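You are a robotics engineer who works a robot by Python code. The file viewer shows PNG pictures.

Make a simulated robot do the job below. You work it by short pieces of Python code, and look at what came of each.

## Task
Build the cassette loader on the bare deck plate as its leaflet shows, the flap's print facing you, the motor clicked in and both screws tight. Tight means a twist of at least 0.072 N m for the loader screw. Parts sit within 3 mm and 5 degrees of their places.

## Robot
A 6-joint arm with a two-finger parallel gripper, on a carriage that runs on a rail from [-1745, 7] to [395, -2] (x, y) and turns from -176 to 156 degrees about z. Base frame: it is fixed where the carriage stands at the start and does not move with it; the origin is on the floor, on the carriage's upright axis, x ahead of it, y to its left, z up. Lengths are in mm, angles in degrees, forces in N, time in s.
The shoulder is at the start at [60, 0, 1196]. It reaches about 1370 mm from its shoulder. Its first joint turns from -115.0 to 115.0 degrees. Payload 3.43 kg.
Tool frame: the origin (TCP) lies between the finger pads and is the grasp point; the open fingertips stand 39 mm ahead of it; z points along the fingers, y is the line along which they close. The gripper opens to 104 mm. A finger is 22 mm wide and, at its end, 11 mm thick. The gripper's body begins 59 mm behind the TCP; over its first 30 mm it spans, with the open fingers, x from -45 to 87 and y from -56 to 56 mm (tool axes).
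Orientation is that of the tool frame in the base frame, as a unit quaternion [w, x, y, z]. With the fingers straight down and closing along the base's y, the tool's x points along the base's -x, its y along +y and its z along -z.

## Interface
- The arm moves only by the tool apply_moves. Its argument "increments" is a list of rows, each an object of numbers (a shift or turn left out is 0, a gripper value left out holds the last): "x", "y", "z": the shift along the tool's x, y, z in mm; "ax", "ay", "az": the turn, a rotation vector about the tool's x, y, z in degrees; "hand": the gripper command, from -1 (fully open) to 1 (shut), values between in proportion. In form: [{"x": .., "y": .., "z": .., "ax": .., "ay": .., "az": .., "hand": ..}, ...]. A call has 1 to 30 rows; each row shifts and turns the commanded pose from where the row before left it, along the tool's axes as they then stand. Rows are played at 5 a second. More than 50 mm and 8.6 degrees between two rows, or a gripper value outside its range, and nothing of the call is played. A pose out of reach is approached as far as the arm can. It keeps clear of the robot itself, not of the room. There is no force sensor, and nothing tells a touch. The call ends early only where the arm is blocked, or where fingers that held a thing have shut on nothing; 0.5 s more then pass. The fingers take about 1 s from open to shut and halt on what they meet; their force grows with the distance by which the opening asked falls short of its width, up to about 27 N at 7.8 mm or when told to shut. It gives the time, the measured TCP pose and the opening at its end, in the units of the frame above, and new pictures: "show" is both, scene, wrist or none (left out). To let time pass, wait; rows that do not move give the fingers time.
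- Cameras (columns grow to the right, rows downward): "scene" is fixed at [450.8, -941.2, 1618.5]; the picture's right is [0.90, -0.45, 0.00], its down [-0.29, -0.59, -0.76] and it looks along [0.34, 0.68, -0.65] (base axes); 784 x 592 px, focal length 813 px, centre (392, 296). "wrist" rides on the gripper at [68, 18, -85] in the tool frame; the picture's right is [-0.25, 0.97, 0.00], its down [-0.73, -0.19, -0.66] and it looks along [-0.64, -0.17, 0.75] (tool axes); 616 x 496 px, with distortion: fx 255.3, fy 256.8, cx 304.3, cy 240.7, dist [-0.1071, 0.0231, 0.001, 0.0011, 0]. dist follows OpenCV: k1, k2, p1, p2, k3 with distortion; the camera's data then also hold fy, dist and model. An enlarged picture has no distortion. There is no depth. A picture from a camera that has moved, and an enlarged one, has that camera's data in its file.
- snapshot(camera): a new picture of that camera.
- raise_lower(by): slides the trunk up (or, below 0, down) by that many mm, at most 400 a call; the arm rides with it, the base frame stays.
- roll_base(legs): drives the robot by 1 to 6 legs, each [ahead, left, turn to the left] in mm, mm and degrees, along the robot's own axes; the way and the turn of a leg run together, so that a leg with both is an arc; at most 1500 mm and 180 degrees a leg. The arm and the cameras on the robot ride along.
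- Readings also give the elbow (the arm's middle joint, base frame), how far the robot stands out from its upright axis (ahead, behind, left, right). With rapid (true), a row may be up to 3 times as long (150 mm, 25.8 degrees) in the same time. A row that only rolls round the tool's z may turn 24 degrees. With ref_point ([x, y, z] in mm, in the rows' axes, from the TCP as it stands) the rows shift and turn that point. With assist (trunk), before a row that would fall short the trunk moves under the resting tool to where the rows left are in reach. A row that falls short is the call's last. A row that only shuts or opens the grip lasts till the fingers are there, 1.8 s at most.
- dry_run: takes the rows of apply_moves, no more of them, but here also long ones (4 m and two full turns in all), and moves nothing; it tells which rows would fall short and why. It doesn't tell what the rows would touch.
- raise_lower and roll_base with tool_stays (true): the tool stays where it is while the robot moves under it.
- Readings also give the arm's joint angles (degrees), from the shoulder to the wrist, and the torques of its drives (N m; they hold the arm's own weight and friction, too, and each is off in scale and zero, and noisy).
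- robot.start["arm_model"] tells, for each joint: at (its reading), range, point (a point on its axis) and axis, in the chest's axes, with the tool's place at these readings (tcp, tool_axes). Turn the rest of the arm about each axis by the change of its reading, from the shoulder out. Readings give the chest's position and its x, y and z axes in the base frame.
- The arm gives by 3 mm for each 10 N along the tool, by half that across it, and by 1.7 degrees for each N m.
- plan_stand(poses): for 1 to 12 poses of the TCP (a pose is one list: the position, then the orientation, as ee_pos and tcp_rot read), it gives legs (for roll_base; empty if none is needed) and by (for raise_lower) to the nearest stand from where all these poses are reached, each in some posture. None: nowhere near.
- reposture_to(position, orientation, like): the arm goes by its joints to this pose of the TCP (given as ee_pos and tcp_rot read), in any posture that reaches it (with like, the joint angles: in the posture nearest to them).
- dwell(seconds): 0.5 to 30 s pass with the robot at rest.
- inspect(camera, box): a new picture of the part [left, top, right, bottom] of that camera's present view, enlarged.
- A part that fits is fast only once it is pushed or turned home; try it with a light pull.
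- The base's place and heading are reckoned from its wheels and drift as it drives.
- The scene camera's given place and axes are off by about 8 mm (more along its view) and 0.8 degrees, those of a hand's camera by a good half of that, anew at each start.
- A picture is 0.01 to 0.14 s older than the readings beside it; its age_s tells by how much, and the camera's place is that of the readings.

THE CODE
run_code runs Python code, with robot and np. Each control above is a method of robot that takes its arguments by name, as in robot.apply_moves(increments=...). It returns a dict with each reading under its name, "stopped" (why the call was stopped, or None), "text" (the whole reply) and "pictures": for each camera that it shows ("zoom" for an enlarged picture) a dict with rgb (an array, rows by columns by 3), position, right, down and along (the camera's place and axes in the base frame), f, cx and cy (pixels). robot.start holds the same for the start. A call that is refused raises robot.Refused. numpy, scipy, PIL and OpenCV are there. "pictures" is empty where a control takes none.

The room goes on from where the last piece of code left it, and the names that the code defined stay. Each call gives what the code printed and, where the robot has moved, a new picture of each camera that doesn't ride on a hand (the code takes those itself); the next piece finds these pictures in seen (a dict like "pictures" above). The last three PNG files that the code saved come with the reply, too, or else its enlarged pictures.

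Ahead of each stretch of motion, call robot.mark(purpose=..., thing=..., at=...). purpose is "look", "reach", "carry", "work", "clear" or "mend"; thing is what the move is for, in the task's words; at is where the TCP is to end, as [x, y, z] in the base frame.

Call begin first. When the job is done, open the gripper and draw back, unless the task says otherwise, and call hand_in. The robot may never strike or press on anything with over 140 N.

Request:
begin()

```text
The code runs in /workdir/runs/start0.
t: 0.0
ee_pos: [392.3, -44.3, 1314.8]
tcp_rot: [-0.003, 0.06, 0.998, 0.0]
finger_gap: 103.9
joint angles: [7.6, -0.4, 0.0, 146.7, -0.1, 34.0, -0.5]
joint torques: [-0.27, -12.98, 0.04, -11.73, 0.01, 0.08, -0.07]
elbow: [102.5, -4.1, 1883.8]
trunk travel left (down, up): [-811.0, 179.0]
robot x, y, heading: [-1.3, 1.1, 0.2]
stands out: [625.0, 1976.0, 381.0, 247.0]
chest position: [-0.1, 0.6, 1195.2]
chest axes: [[1.0, 0.0, 0.0], [0.0, 1.0, 0.0], [0.0, 0.0, 1.0]]
at 0 s; pictures: scene
```

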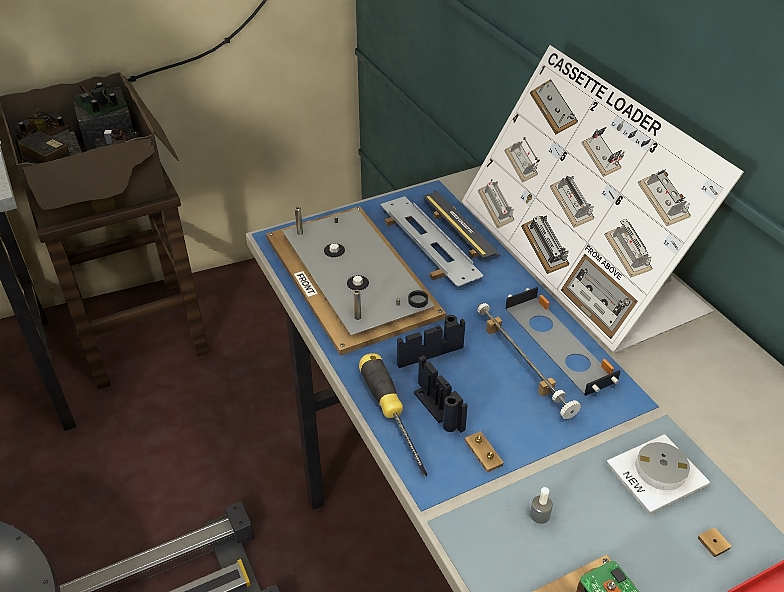

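```python
from PIL import Image
import cv2, json
def sv(p,name,scale=1):
    a=p['rgb'] if isinstance(p,dict) else p
    im=Image.fromarray(np.asarray(a).astype(np.uint8))
    if scale!=1: im=im.resize((int(im.width*scale),int(im.height*scale)),Image.LANCZOS)
    im.save(name)
print(robot.start.keys())
print({k:v for k,v in robot.start.items() if k not in('pictures',)})
for k,v in robot.start['pictures'].items(): print(k,{a:b for a,b in v.items() if a!='rgb'})
def zoom(box,name=None,cam='scene',scale=1):
    r=robot.inspect(camera=cam,box=box)
    p=r['pictures']['zoom']
    if name: sv(p,name,scale)
    return p
p=zoom([455,35,755,355],'a.png',1.5)
print(p['rgb'].shape,{a:b for a,b in p.items() if a!='rgb'})
p=zoom([240,170,680,520],'b.png',1.5)
w=robot.snapshot(camera='wrist')['pictures']['wrist']; sv(w,'c.png')
print({a:b for a,b in w.items() if a!='rgb'})
```

```text
dict_keys(['stopped', 'text', 't', 'ee_pos', 'tcp_rot', 'finger_gap', 'joint angles', 'joint torques', 'elbow', 'trunk travel left (down, up)', 'robot x, y, heading', 'stands out', 'chest position', 'chest axes', 'pictures', 'arm_model'])
{'stopped': None, 'text': 't: 0.0\nee_pos: [392.3, -44.3, 1314.8]\ntcp_rot: [-0.003, 0.06, 0.998, 0.0]\nfinger_gap: 103.9\njoint angles: [7.6, -0.4, 0.0, 146.7, -0.1, 34.0, -0.5]\njoint torques: [-0.27, -12.98, 0.04, -11.73, 0.01, 0.08, -0.07]\nelbow: [102.5, -4.1, 1883.8]\ntrunk travel left (down, up): [-811.0, 179.0]\nrobot x, y, heading: [-1.3, 1.1, 0.2]\nstands out: [625.0, 1976.0, 381.0, 247.0]\nchest position: [-0.1, 0.6, 1195.2]\nchest axes: [[1.0, 0.0, 0.0], [0.0, 1.0, 0.0], [0.0, 0.0, 1.0]]', 't': 0.0, 'ee_pos': [392.3, -44.3, 1314.8], 'tcp_rot': [-0.003, 0.06, 0.998, 0.0], 'finger_gap': 103.9, 'joint angles': [7.6, -0.4, 0.0, 146.7, -0.1, 34.0, -0.5], 'joint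 torques': [-0.27, -12.98, 0.04, -11.73, 0.01, 0.08, -0.07], 'elbow': [102.5, -4.1, 1883.8], 'trunk travel left (down, up)': [-811.0, 179.0], 'robot x, y, heading': [-1.3, 1.1, 0.2], 'stands out': [625.0, 1976.0, 381.0, 247.0], 'chest position': [-0.1, 0.6, 1195.2], 'chest axes': [[1.0, 0.0, 0.0], [0.0, 1.0, 0.0], [0.0, 0.0, 1.0]], 'arm_model': {'at': [7.58, -0.41, 0.0, 146.68, -0.14, 34.0, -0.45], 'range': [[-112.0, 112.0], [-18.0, 155.0], [0.0, 0.0], [2.0, 147.0], [-164.0, 164.0], [-115.0, 115.0], [-172.0, 172.0]], 'point': [[60.0, 0.0, -100.0], [60.0, 0.0, 0.0], [58.5, 0.2, 207.0], [101.1, -5.5, 690.3], [220.4, -21.3, 593.7], [392.6, -44.2, 333.5], [392.3, -44.3, 263.5]], 'axis': [[0.0, 0.0, -1.0], [0.1319, 0.9913, 0.0], [0.0, 0.0, 0.0], [0.1319, 0.9913, 0.0], [0.5504, -0.0732, -0.8317], [0.1298, 0.9915, -0.0014], [-0.0049, -0.0007, -1.0]], 'slides': [False, False, False, False, False, False, False], 'tcp': [391.5, -44.4, 119.0], 'tool_axes': [[-0.9925, 0.122, 0.0047], [0.122, 0.9925, -0.0013], [-0.0049, -0.0007, -1.0]]}}
scene {'position': array([ 450.8, -941.2, 1618.5]), 'right': array([ 0.8953, -0.4454,  0.    ]), 'down': array([-0.2912, -0.5854, -0.7567]), 'along': array([ 0.337 ,  0.6775, -0.6538]), 'f': 813.3, 'cx': 392.0, 'cy': 296.0, 'age_s': 0.025}
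wrist {'position': array([ 327.3,  -19.5, 1401. ]), 'right': array([ 0.3691,  0.9294, -0.0026]), 'down': array([ 0.7036, -0.2776,  0.654 ]), 'along': array([ 0.6071, -0.2432, -0.7564]), 'f': 255.3, 'cx': 304.3, 'cy': 240.7, 'fy': 256.8, 'dist': array([-0.1071,  0.0231,  0.001 ,  0.0011,  0.    ]), 'model': 'radial', 'age_s': 0.038}
Traceback (most recent call last):
  File "code1", line 17, in <module>
    p=zoom([455,35,755,355],'a.png',1.5)
  File "code1", line 13, in zoom
    r=robot.inspect(camera=cam,box=box)
Refused: no such camera
at 0 s; pictures: none, as the robot has not moved
```

```python
for cam in ['scene','wrist']:
    try:
        r=robot.snapshot(camera=cam); print(cam,r['text'],r['pictures'].keys())
    except Exception as e: print(cam,'snap',e)
    try:
        r=robot.inspect(camera=cam,box=[100,100,300,300]); print(cam,r['text'],r['pictures'].keys())
    except Exception as e: print(cam,'insp',e)
def zoom(box,name=None,scale=1,cam='scene'):
    r=robot.inspect(camera=cam,box=box)
    p=r['pictures']['zoom']
    if name: sv(p,name,scale)
    return p
p=zoom([455,35,755,355],'a.png',1.5)
print(p['rgb'].shape,{a:b for a,b in p.items() if a!='rgb'})
p=zoom([240,170,680,520],'b.png',1.5)
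w=robot.snapshot(camera='wrist')['pictures']['wrist']; sv(w,'c.png',2)
```

```text
scene taken dict_keys(['scene'])
scene 2.96 times; it has an f, cx and cy of its own dict_keys(['zoom'])
wrist taken dict_keys(['wrist'])
wrist 2.29 times; it has an f, cx and cy of its own dict_keys(['zoom'])
(592, 784, 3) {'position': array([ 450.8, -941.2, 1618.5]), 'right': array([ 0.8953, -0.4454,  0.    ]), 'down': array([-0.2912, -0.5854, -0.7567]), 'along': array([ 0.337 ,  0.6775, -0.6538]), 'f': 1504.5, 'cx': 58.8, 'cy': 482.9, 'age_s': 0.025}
at 0 s; pictures: a.png, b.png, c.png
```

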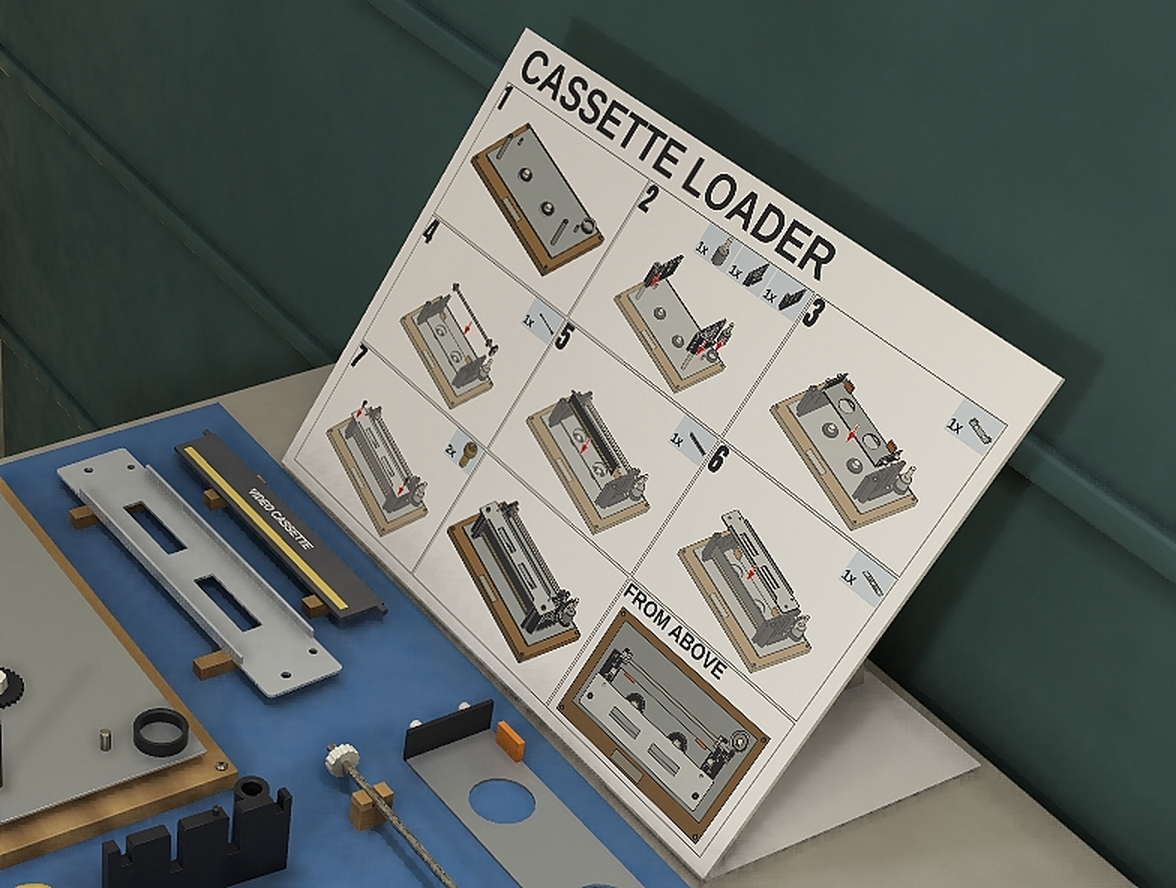

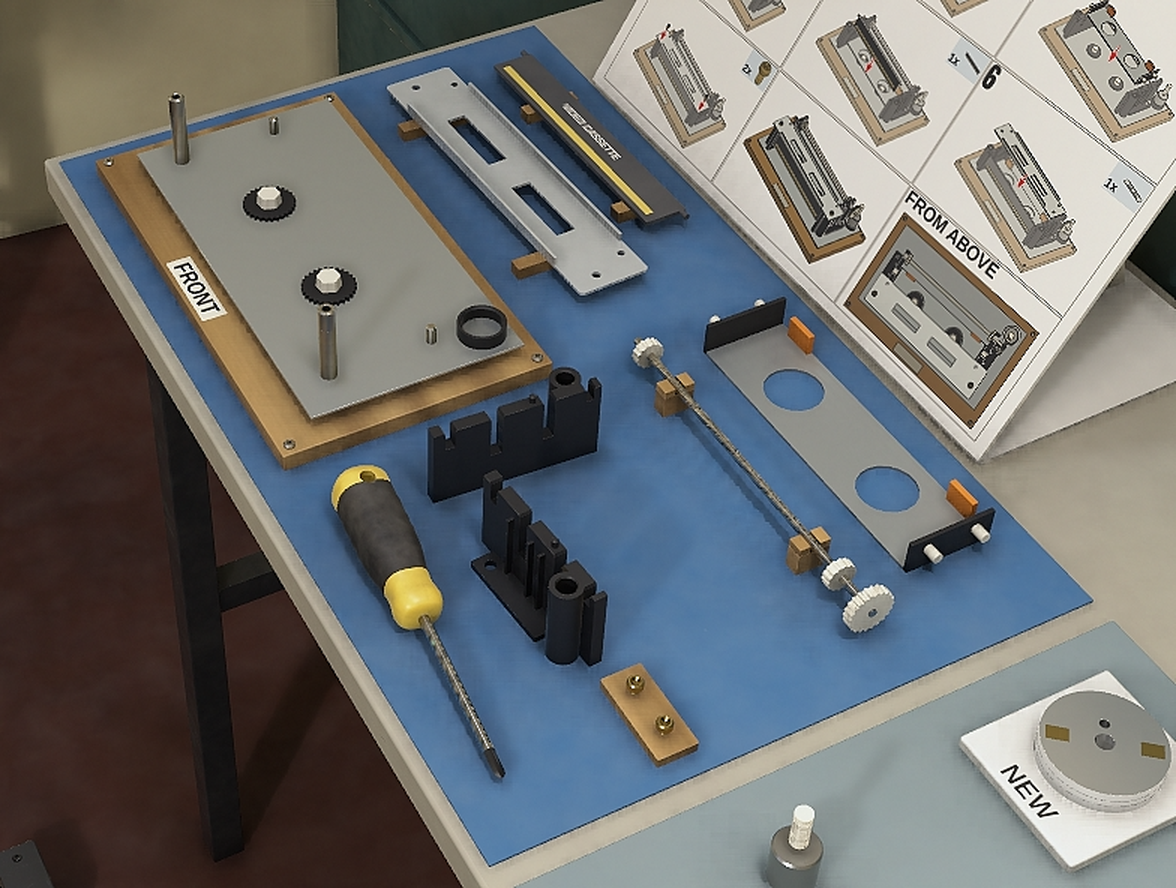

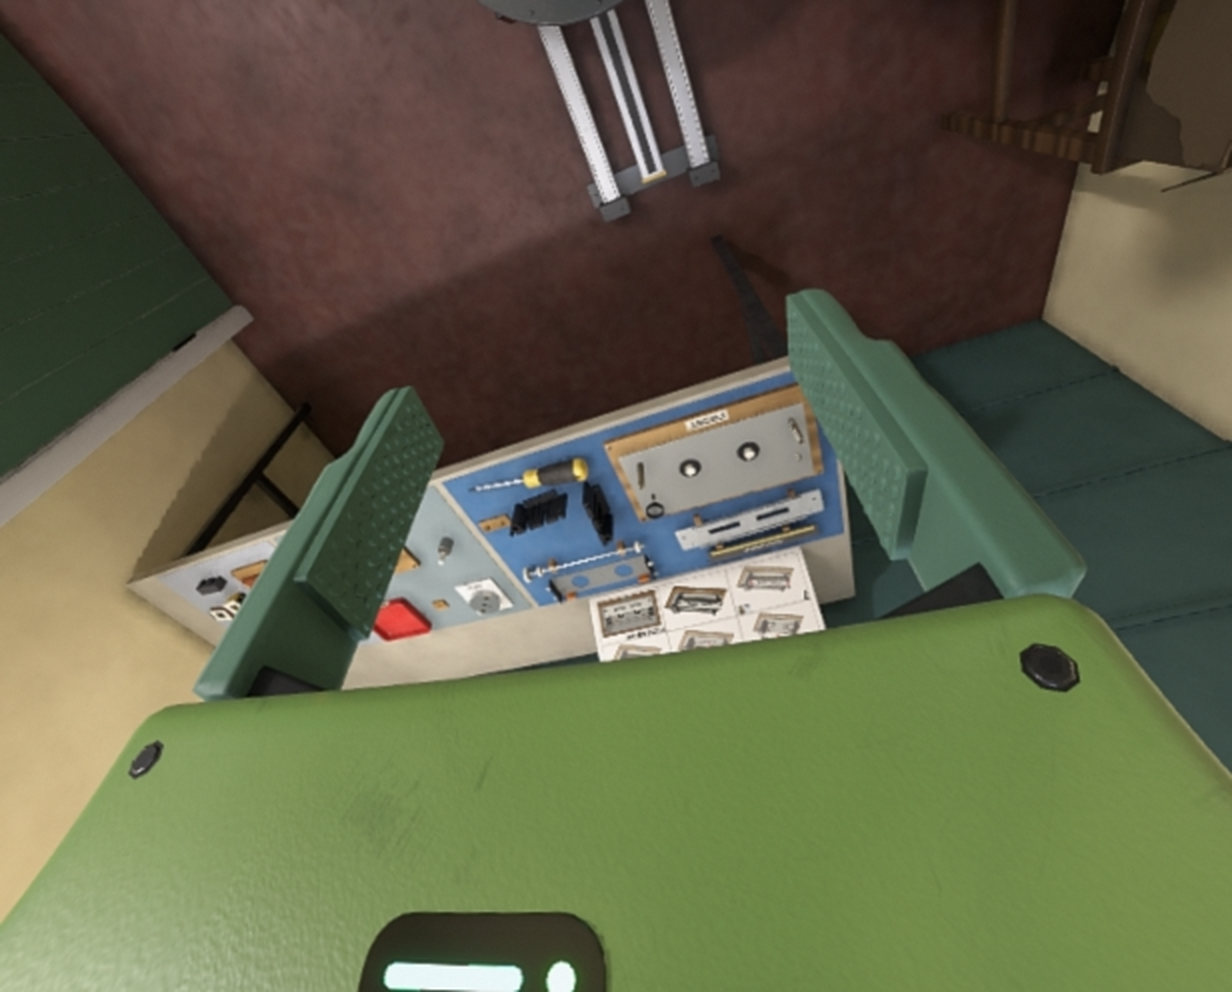

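```python
def mosaic(box,cam='scene',S=6):
    x0,y0,x1,y1=box
    W,H=int((x1-x0)*S),int((y1-y0)*S)
    out=np.zeros((H,W,3),np.float32); cnt=np.zeros((H,W,1),np.float32)
    tw,th=784/6,592/6
    nx=int(np.ceil((x1-x0)/(tw-2))); ny=int(np.ceil((y1-y0)/(th-2)))
    for i in range(nx):
        for j in range(ny):
            l=min(max(0,x0+i*(tw-2)-1),784-tw); t=min(max(0,y0+j*(th-2)-1),592-th)
            p=zoom([l,t,l+tw,t+th])
            k=p['f']/813.3
            # out px (continuous, edge conv): u=(x0+U/S); zoom px = (u-392)*k+cx
            a=k/S
            M=np.array([[a,0,(x0-392)*k+p['cx']+0.5*a-0.5],[0,a,(y0-296)*k+p['cy']+0.5*a-0.5]])
            im=cv2.warpAffine(p['rgb'].astype(np.float32),M,(W,H),flags=cv2.INTER_LINEAR|cv2.WARP_INVERSE_MAP)
            m=cv2.warpAffine(np.ones(p['rgb'].shape[:2],np.float32),M,(W,H),flags=cv2.INTER_LINEAR|cv2.WARP_INVERSE_MAP)
            out+=im; cnt+=m[...,None]
    return (out/np.maximum(cnt,1e-3)).clip(0,255).astype(np.uint8)
import time; t=time.time()
BIG=mosaic([230,30,784,592]); print(time.time()-t,BIG.shape)
Image.fromarray(BIG).save('big0.png')
def B(u,v): return [(u-230)*6,(v-30)*6]
src=np.float32([B(550.5,45),B(744,171),B(614,351),B(462,202)])
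dst=np.float32([[0,0],[2400,0],[2400,2000],[0,2000]])
Hm=cv2.getPerspectiveTransform(src,dst)
LF=cv2.warpPerspective(BIG,Hm,(2400,2000),flags=cv2.INTER_CUBIC)
sv(LF,'a.png',0.6)
```

```text
49.410550594329834 (3372, 3324, 3)
at 0 s; pictures: a.png
```

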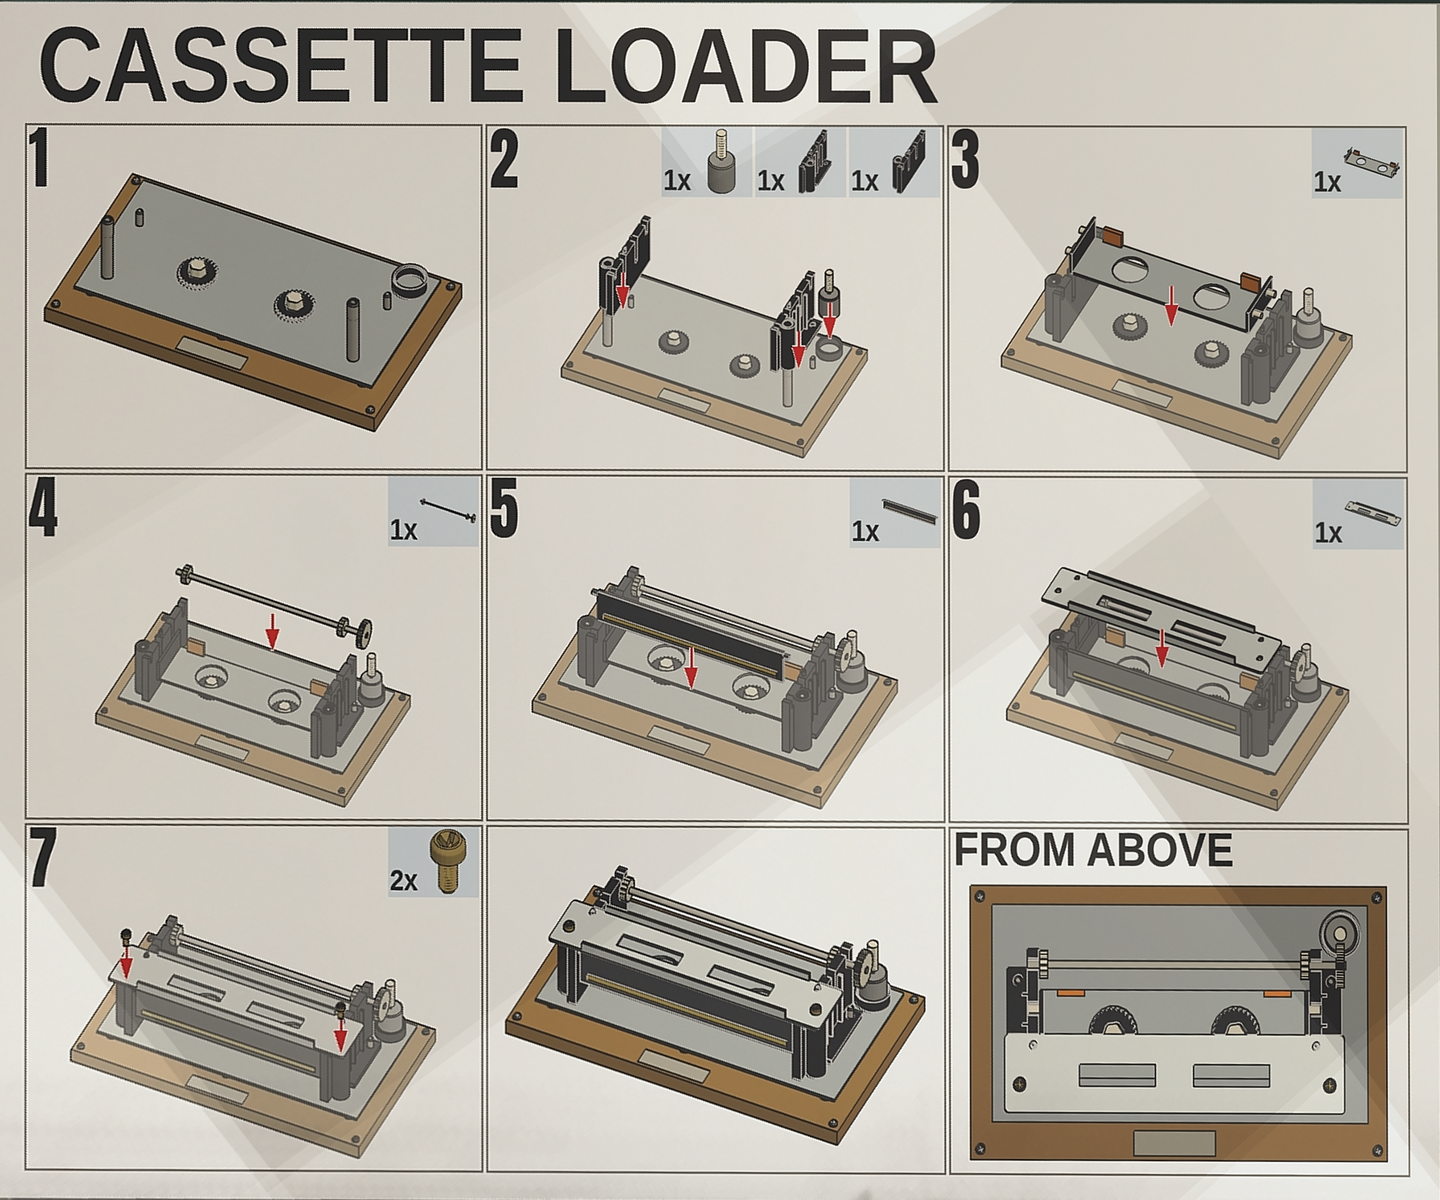

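```python
sv(LF[200:800,800:2360],'a.png',1.1)
sv(LF[780:1380,30:1600],'b.png',1.1)
sv(LF[1370:1970,800:2360],'c.png',1.2)
```

```text
at 0 s; pictures: a.png, b.png, c.png
```

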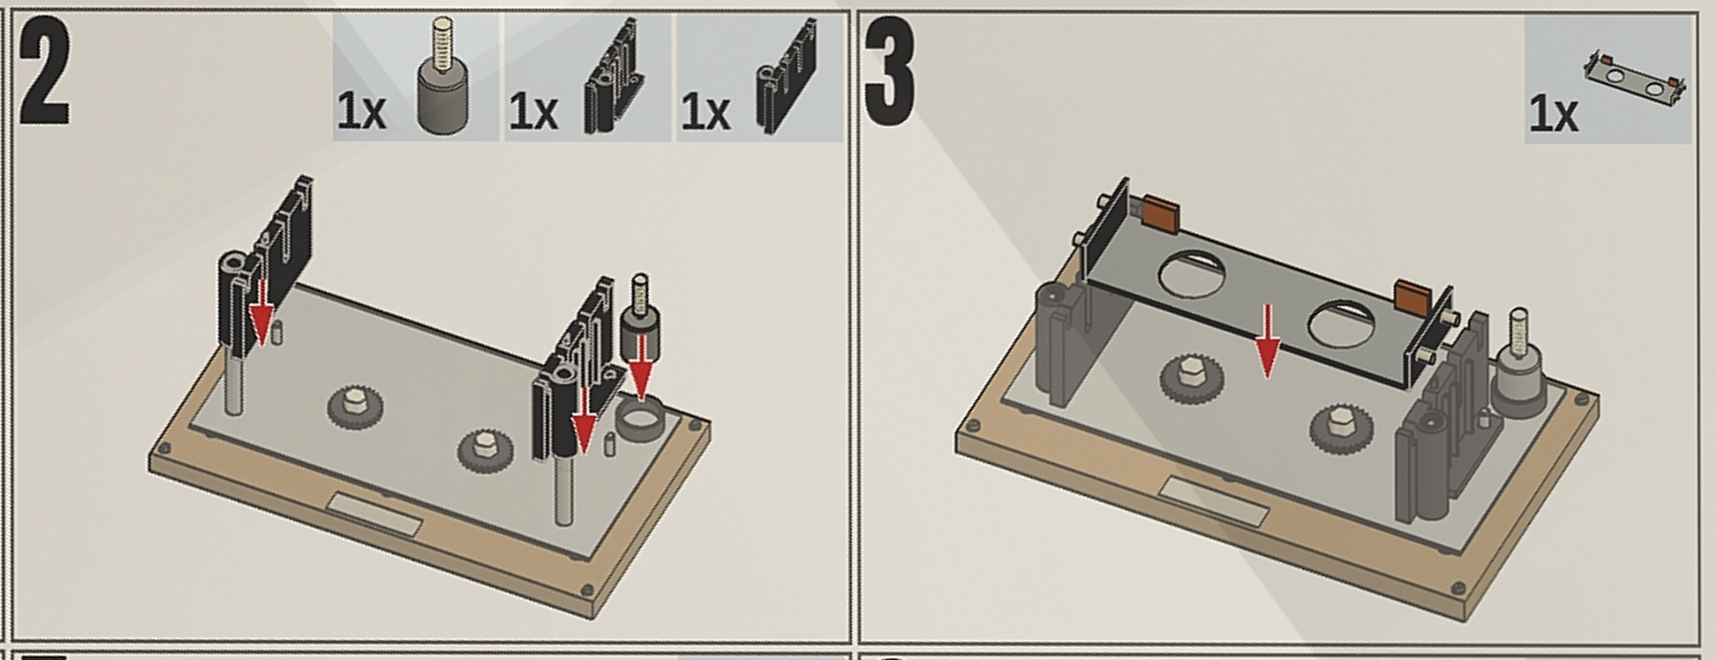

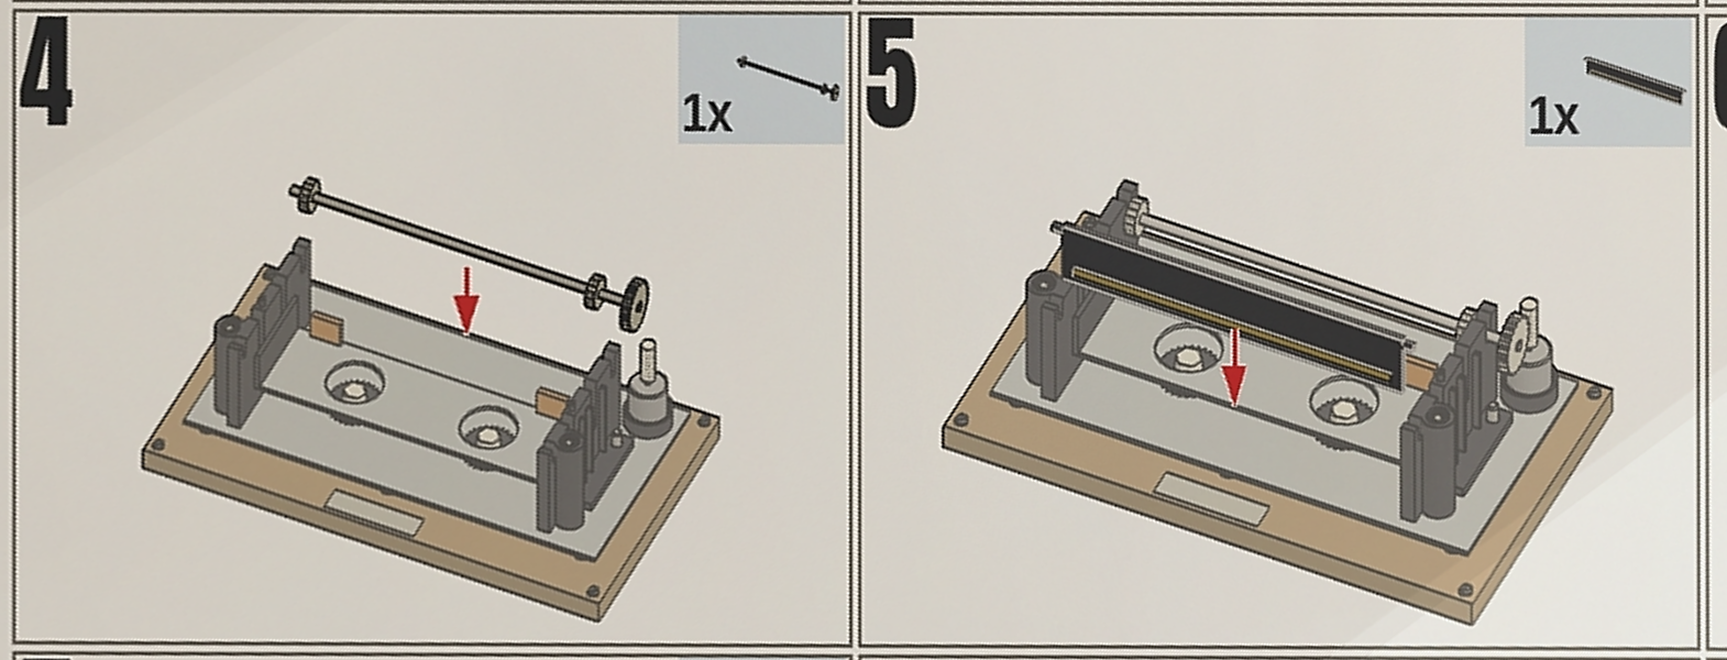

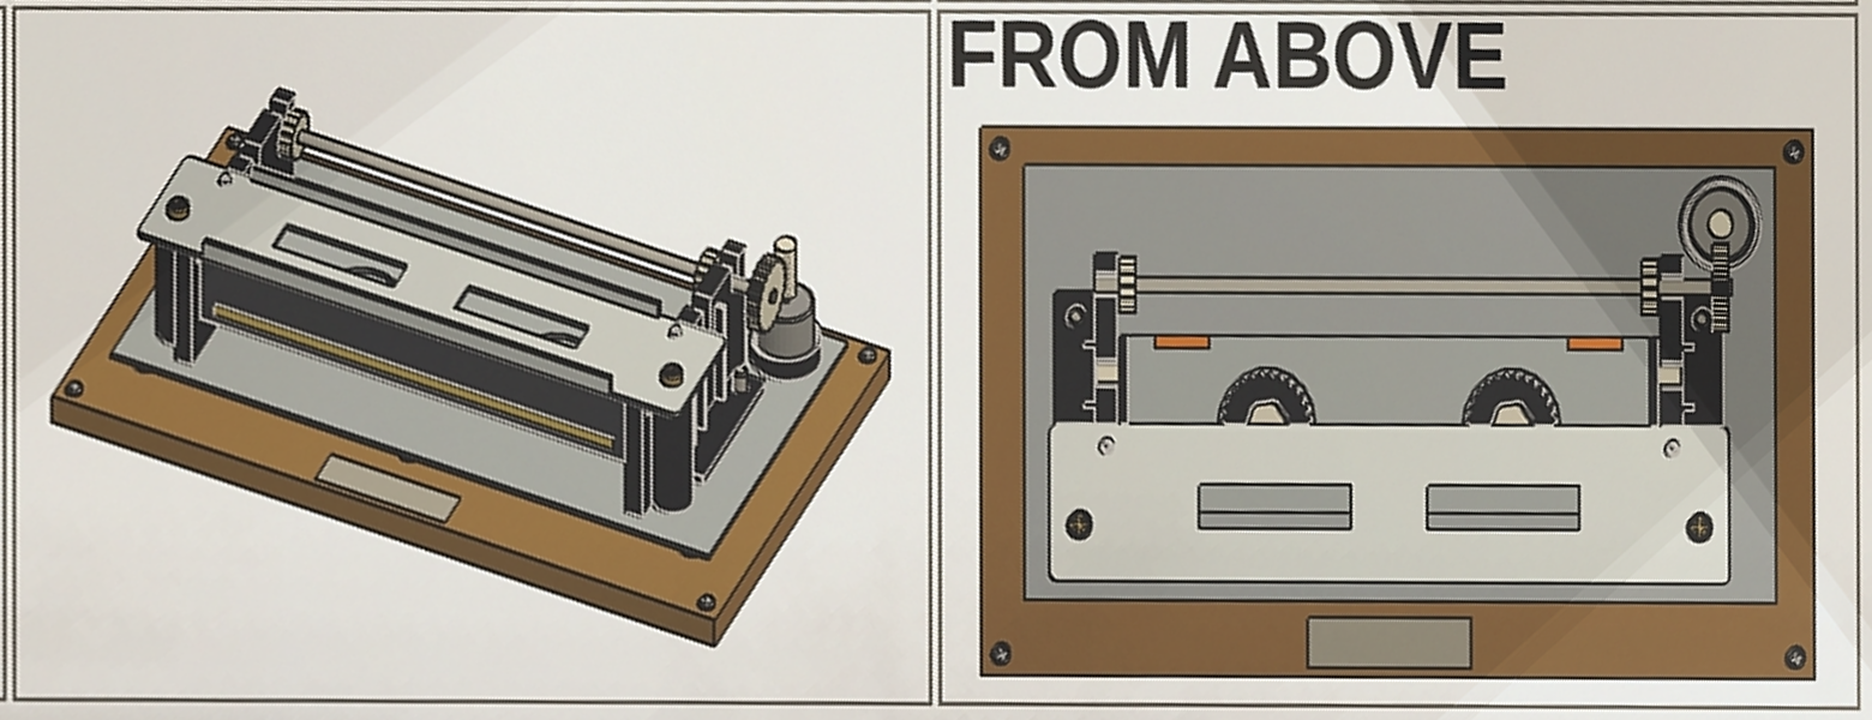

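```python
def crop(box,name,sc=1,gam=1):
    a=B(*box[:2]);b=B(*box[2:])
    im=BIG[int(a[1]):int(b[1]),int(a[0]):int(b[0])]
    im=255*(im/255.)**gam
    sv(im,name,sc)
crop([345,300,525,485],'a.png',1.2,0.6)
crop([465,275,635,430],'b.png',1.2,0.8)
crop([370,180,510,300],'c.png',1.5,0.8)
```

```text
at 0 s; pictures: a.png, b.png, c.png
```

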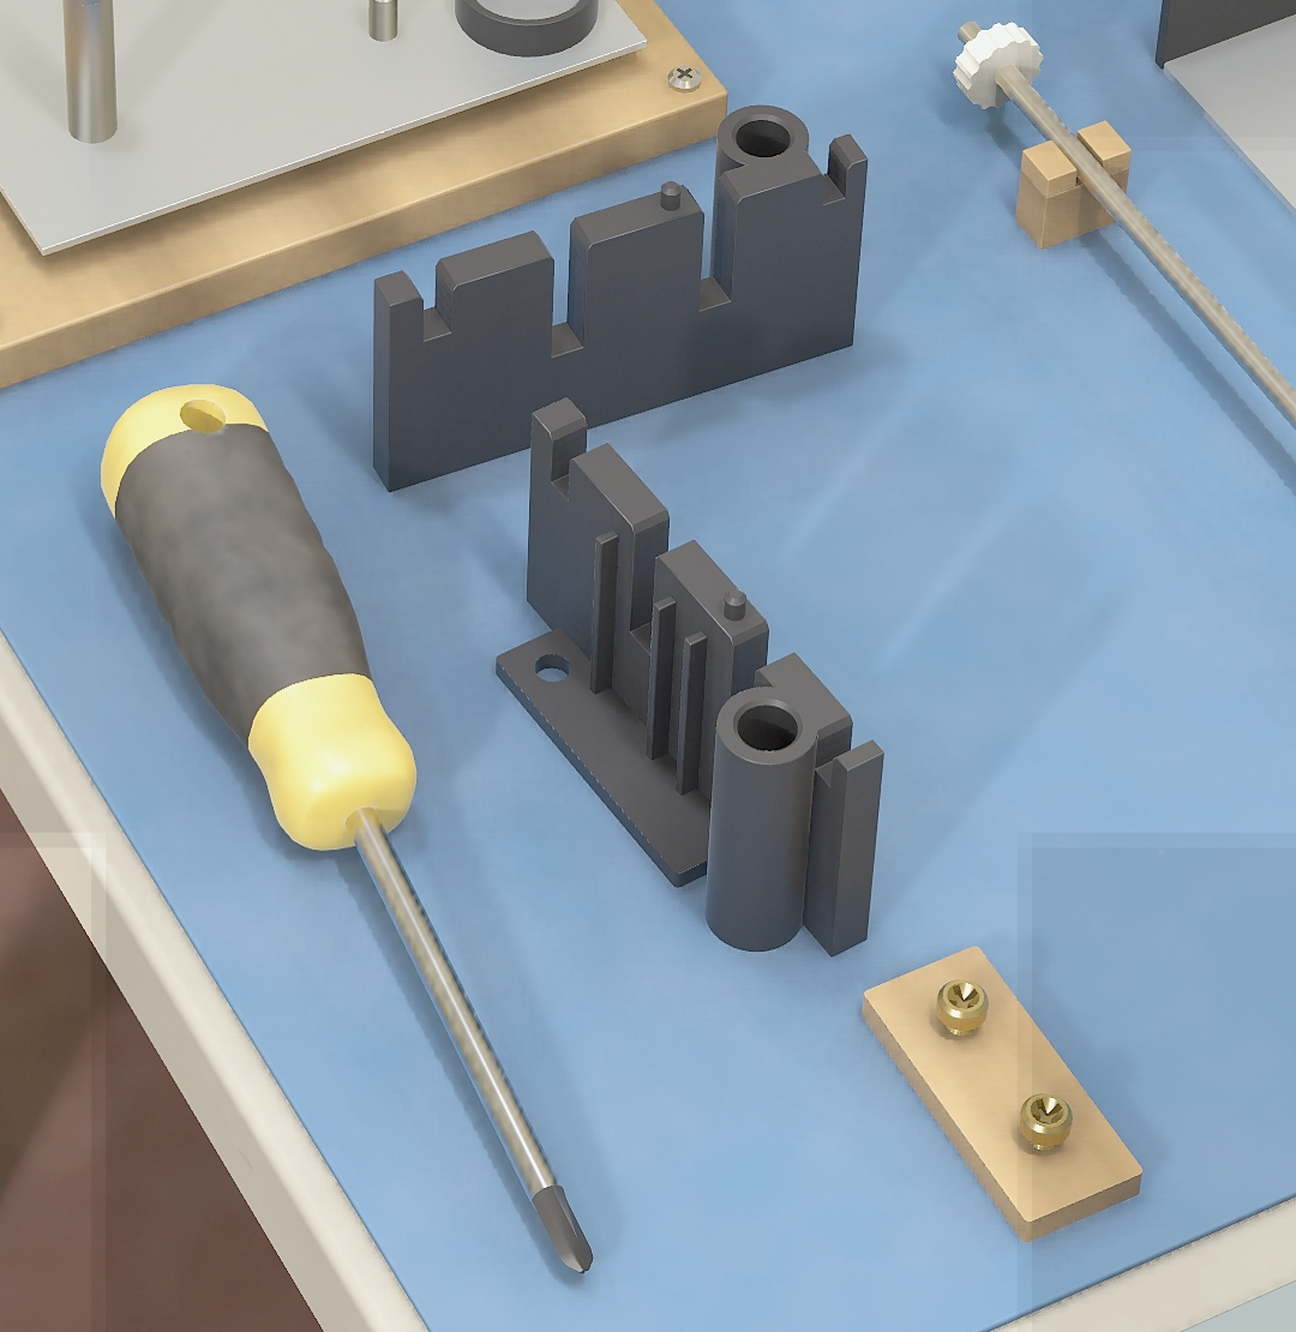

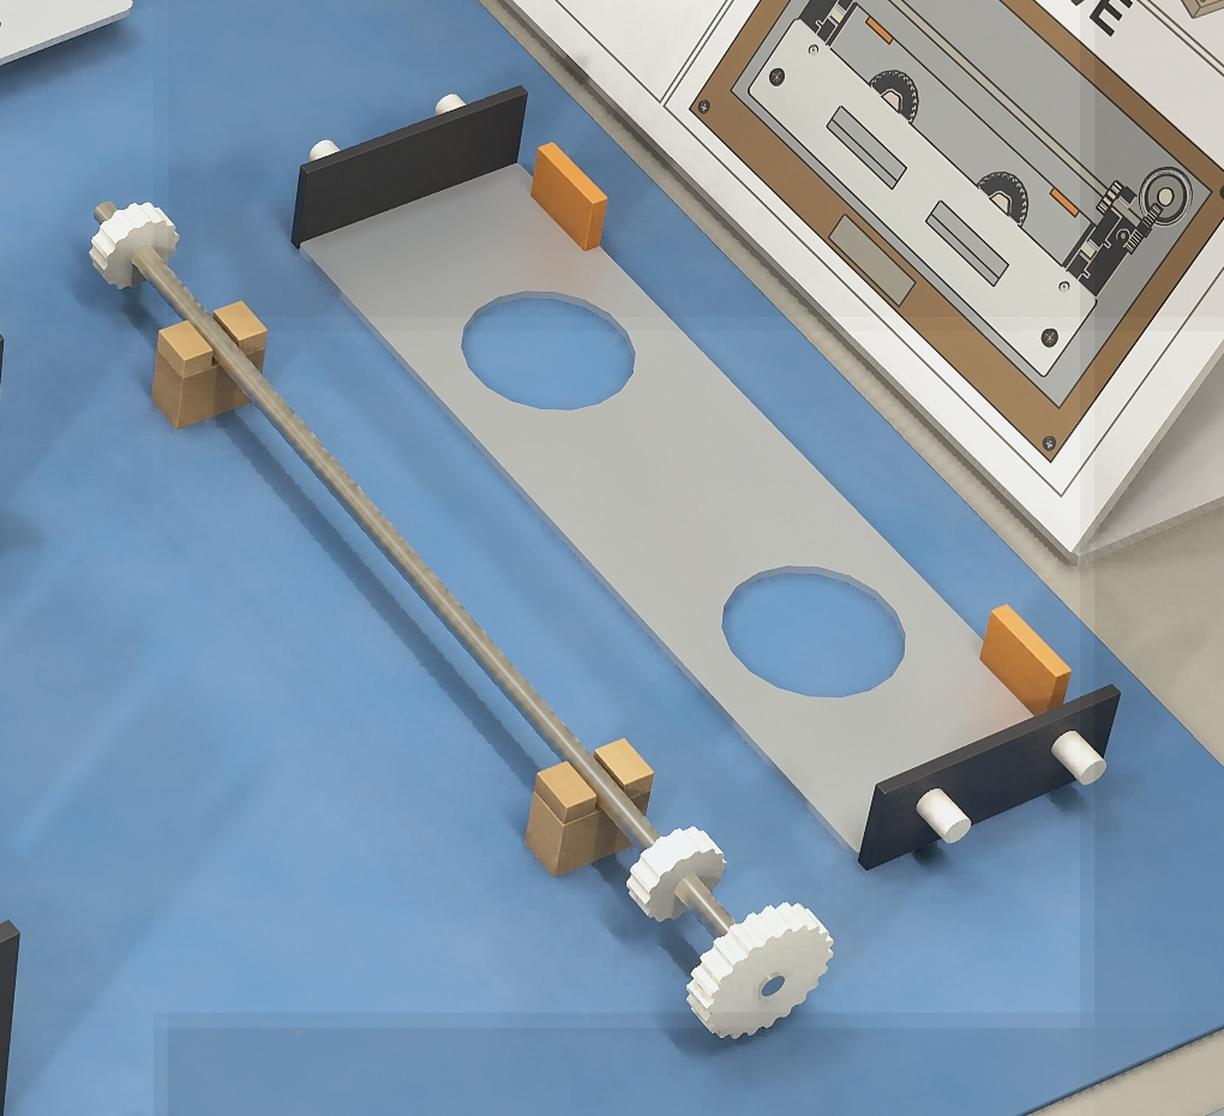

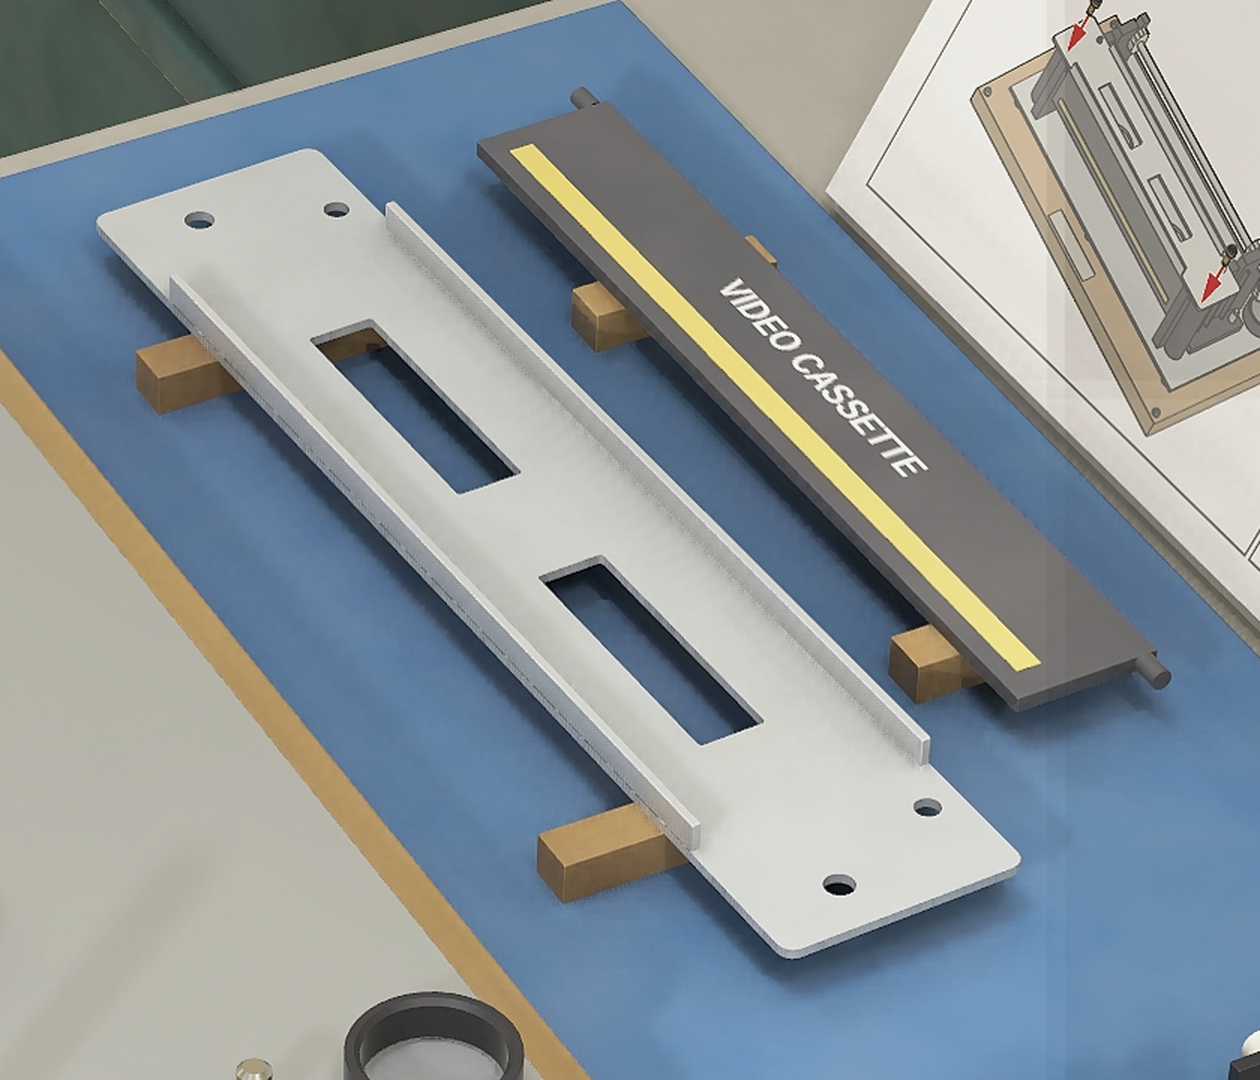

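```python
crop([255,190,460,365],'a.png',1.2,0.8)
crop([480,420,784,592],'b.png',0.8,0.8)
p=zoom([200,160,440,340],'c.png',2,cam='wrist'); print(p['rgb'].shape,{a:b for a,b in p.items() if a!='rgb'})
```

```text
(500, 616, 3) {'position': array([ 327.3,  -19.5, 1401. ]), 'right': array([ 0.3691,  0.9294, -0.0026]), 'down': array([ 0.7036, -0.2776,  0.654 ]), 'along': array([ 0.6071, -0.2432, -0.7564]), 'f': 629.9, 'cx': 266.4, 'cy': 226.2, 'age_s': 0.038}
at 0 s; pictures: a.png, b.png, c.png
```

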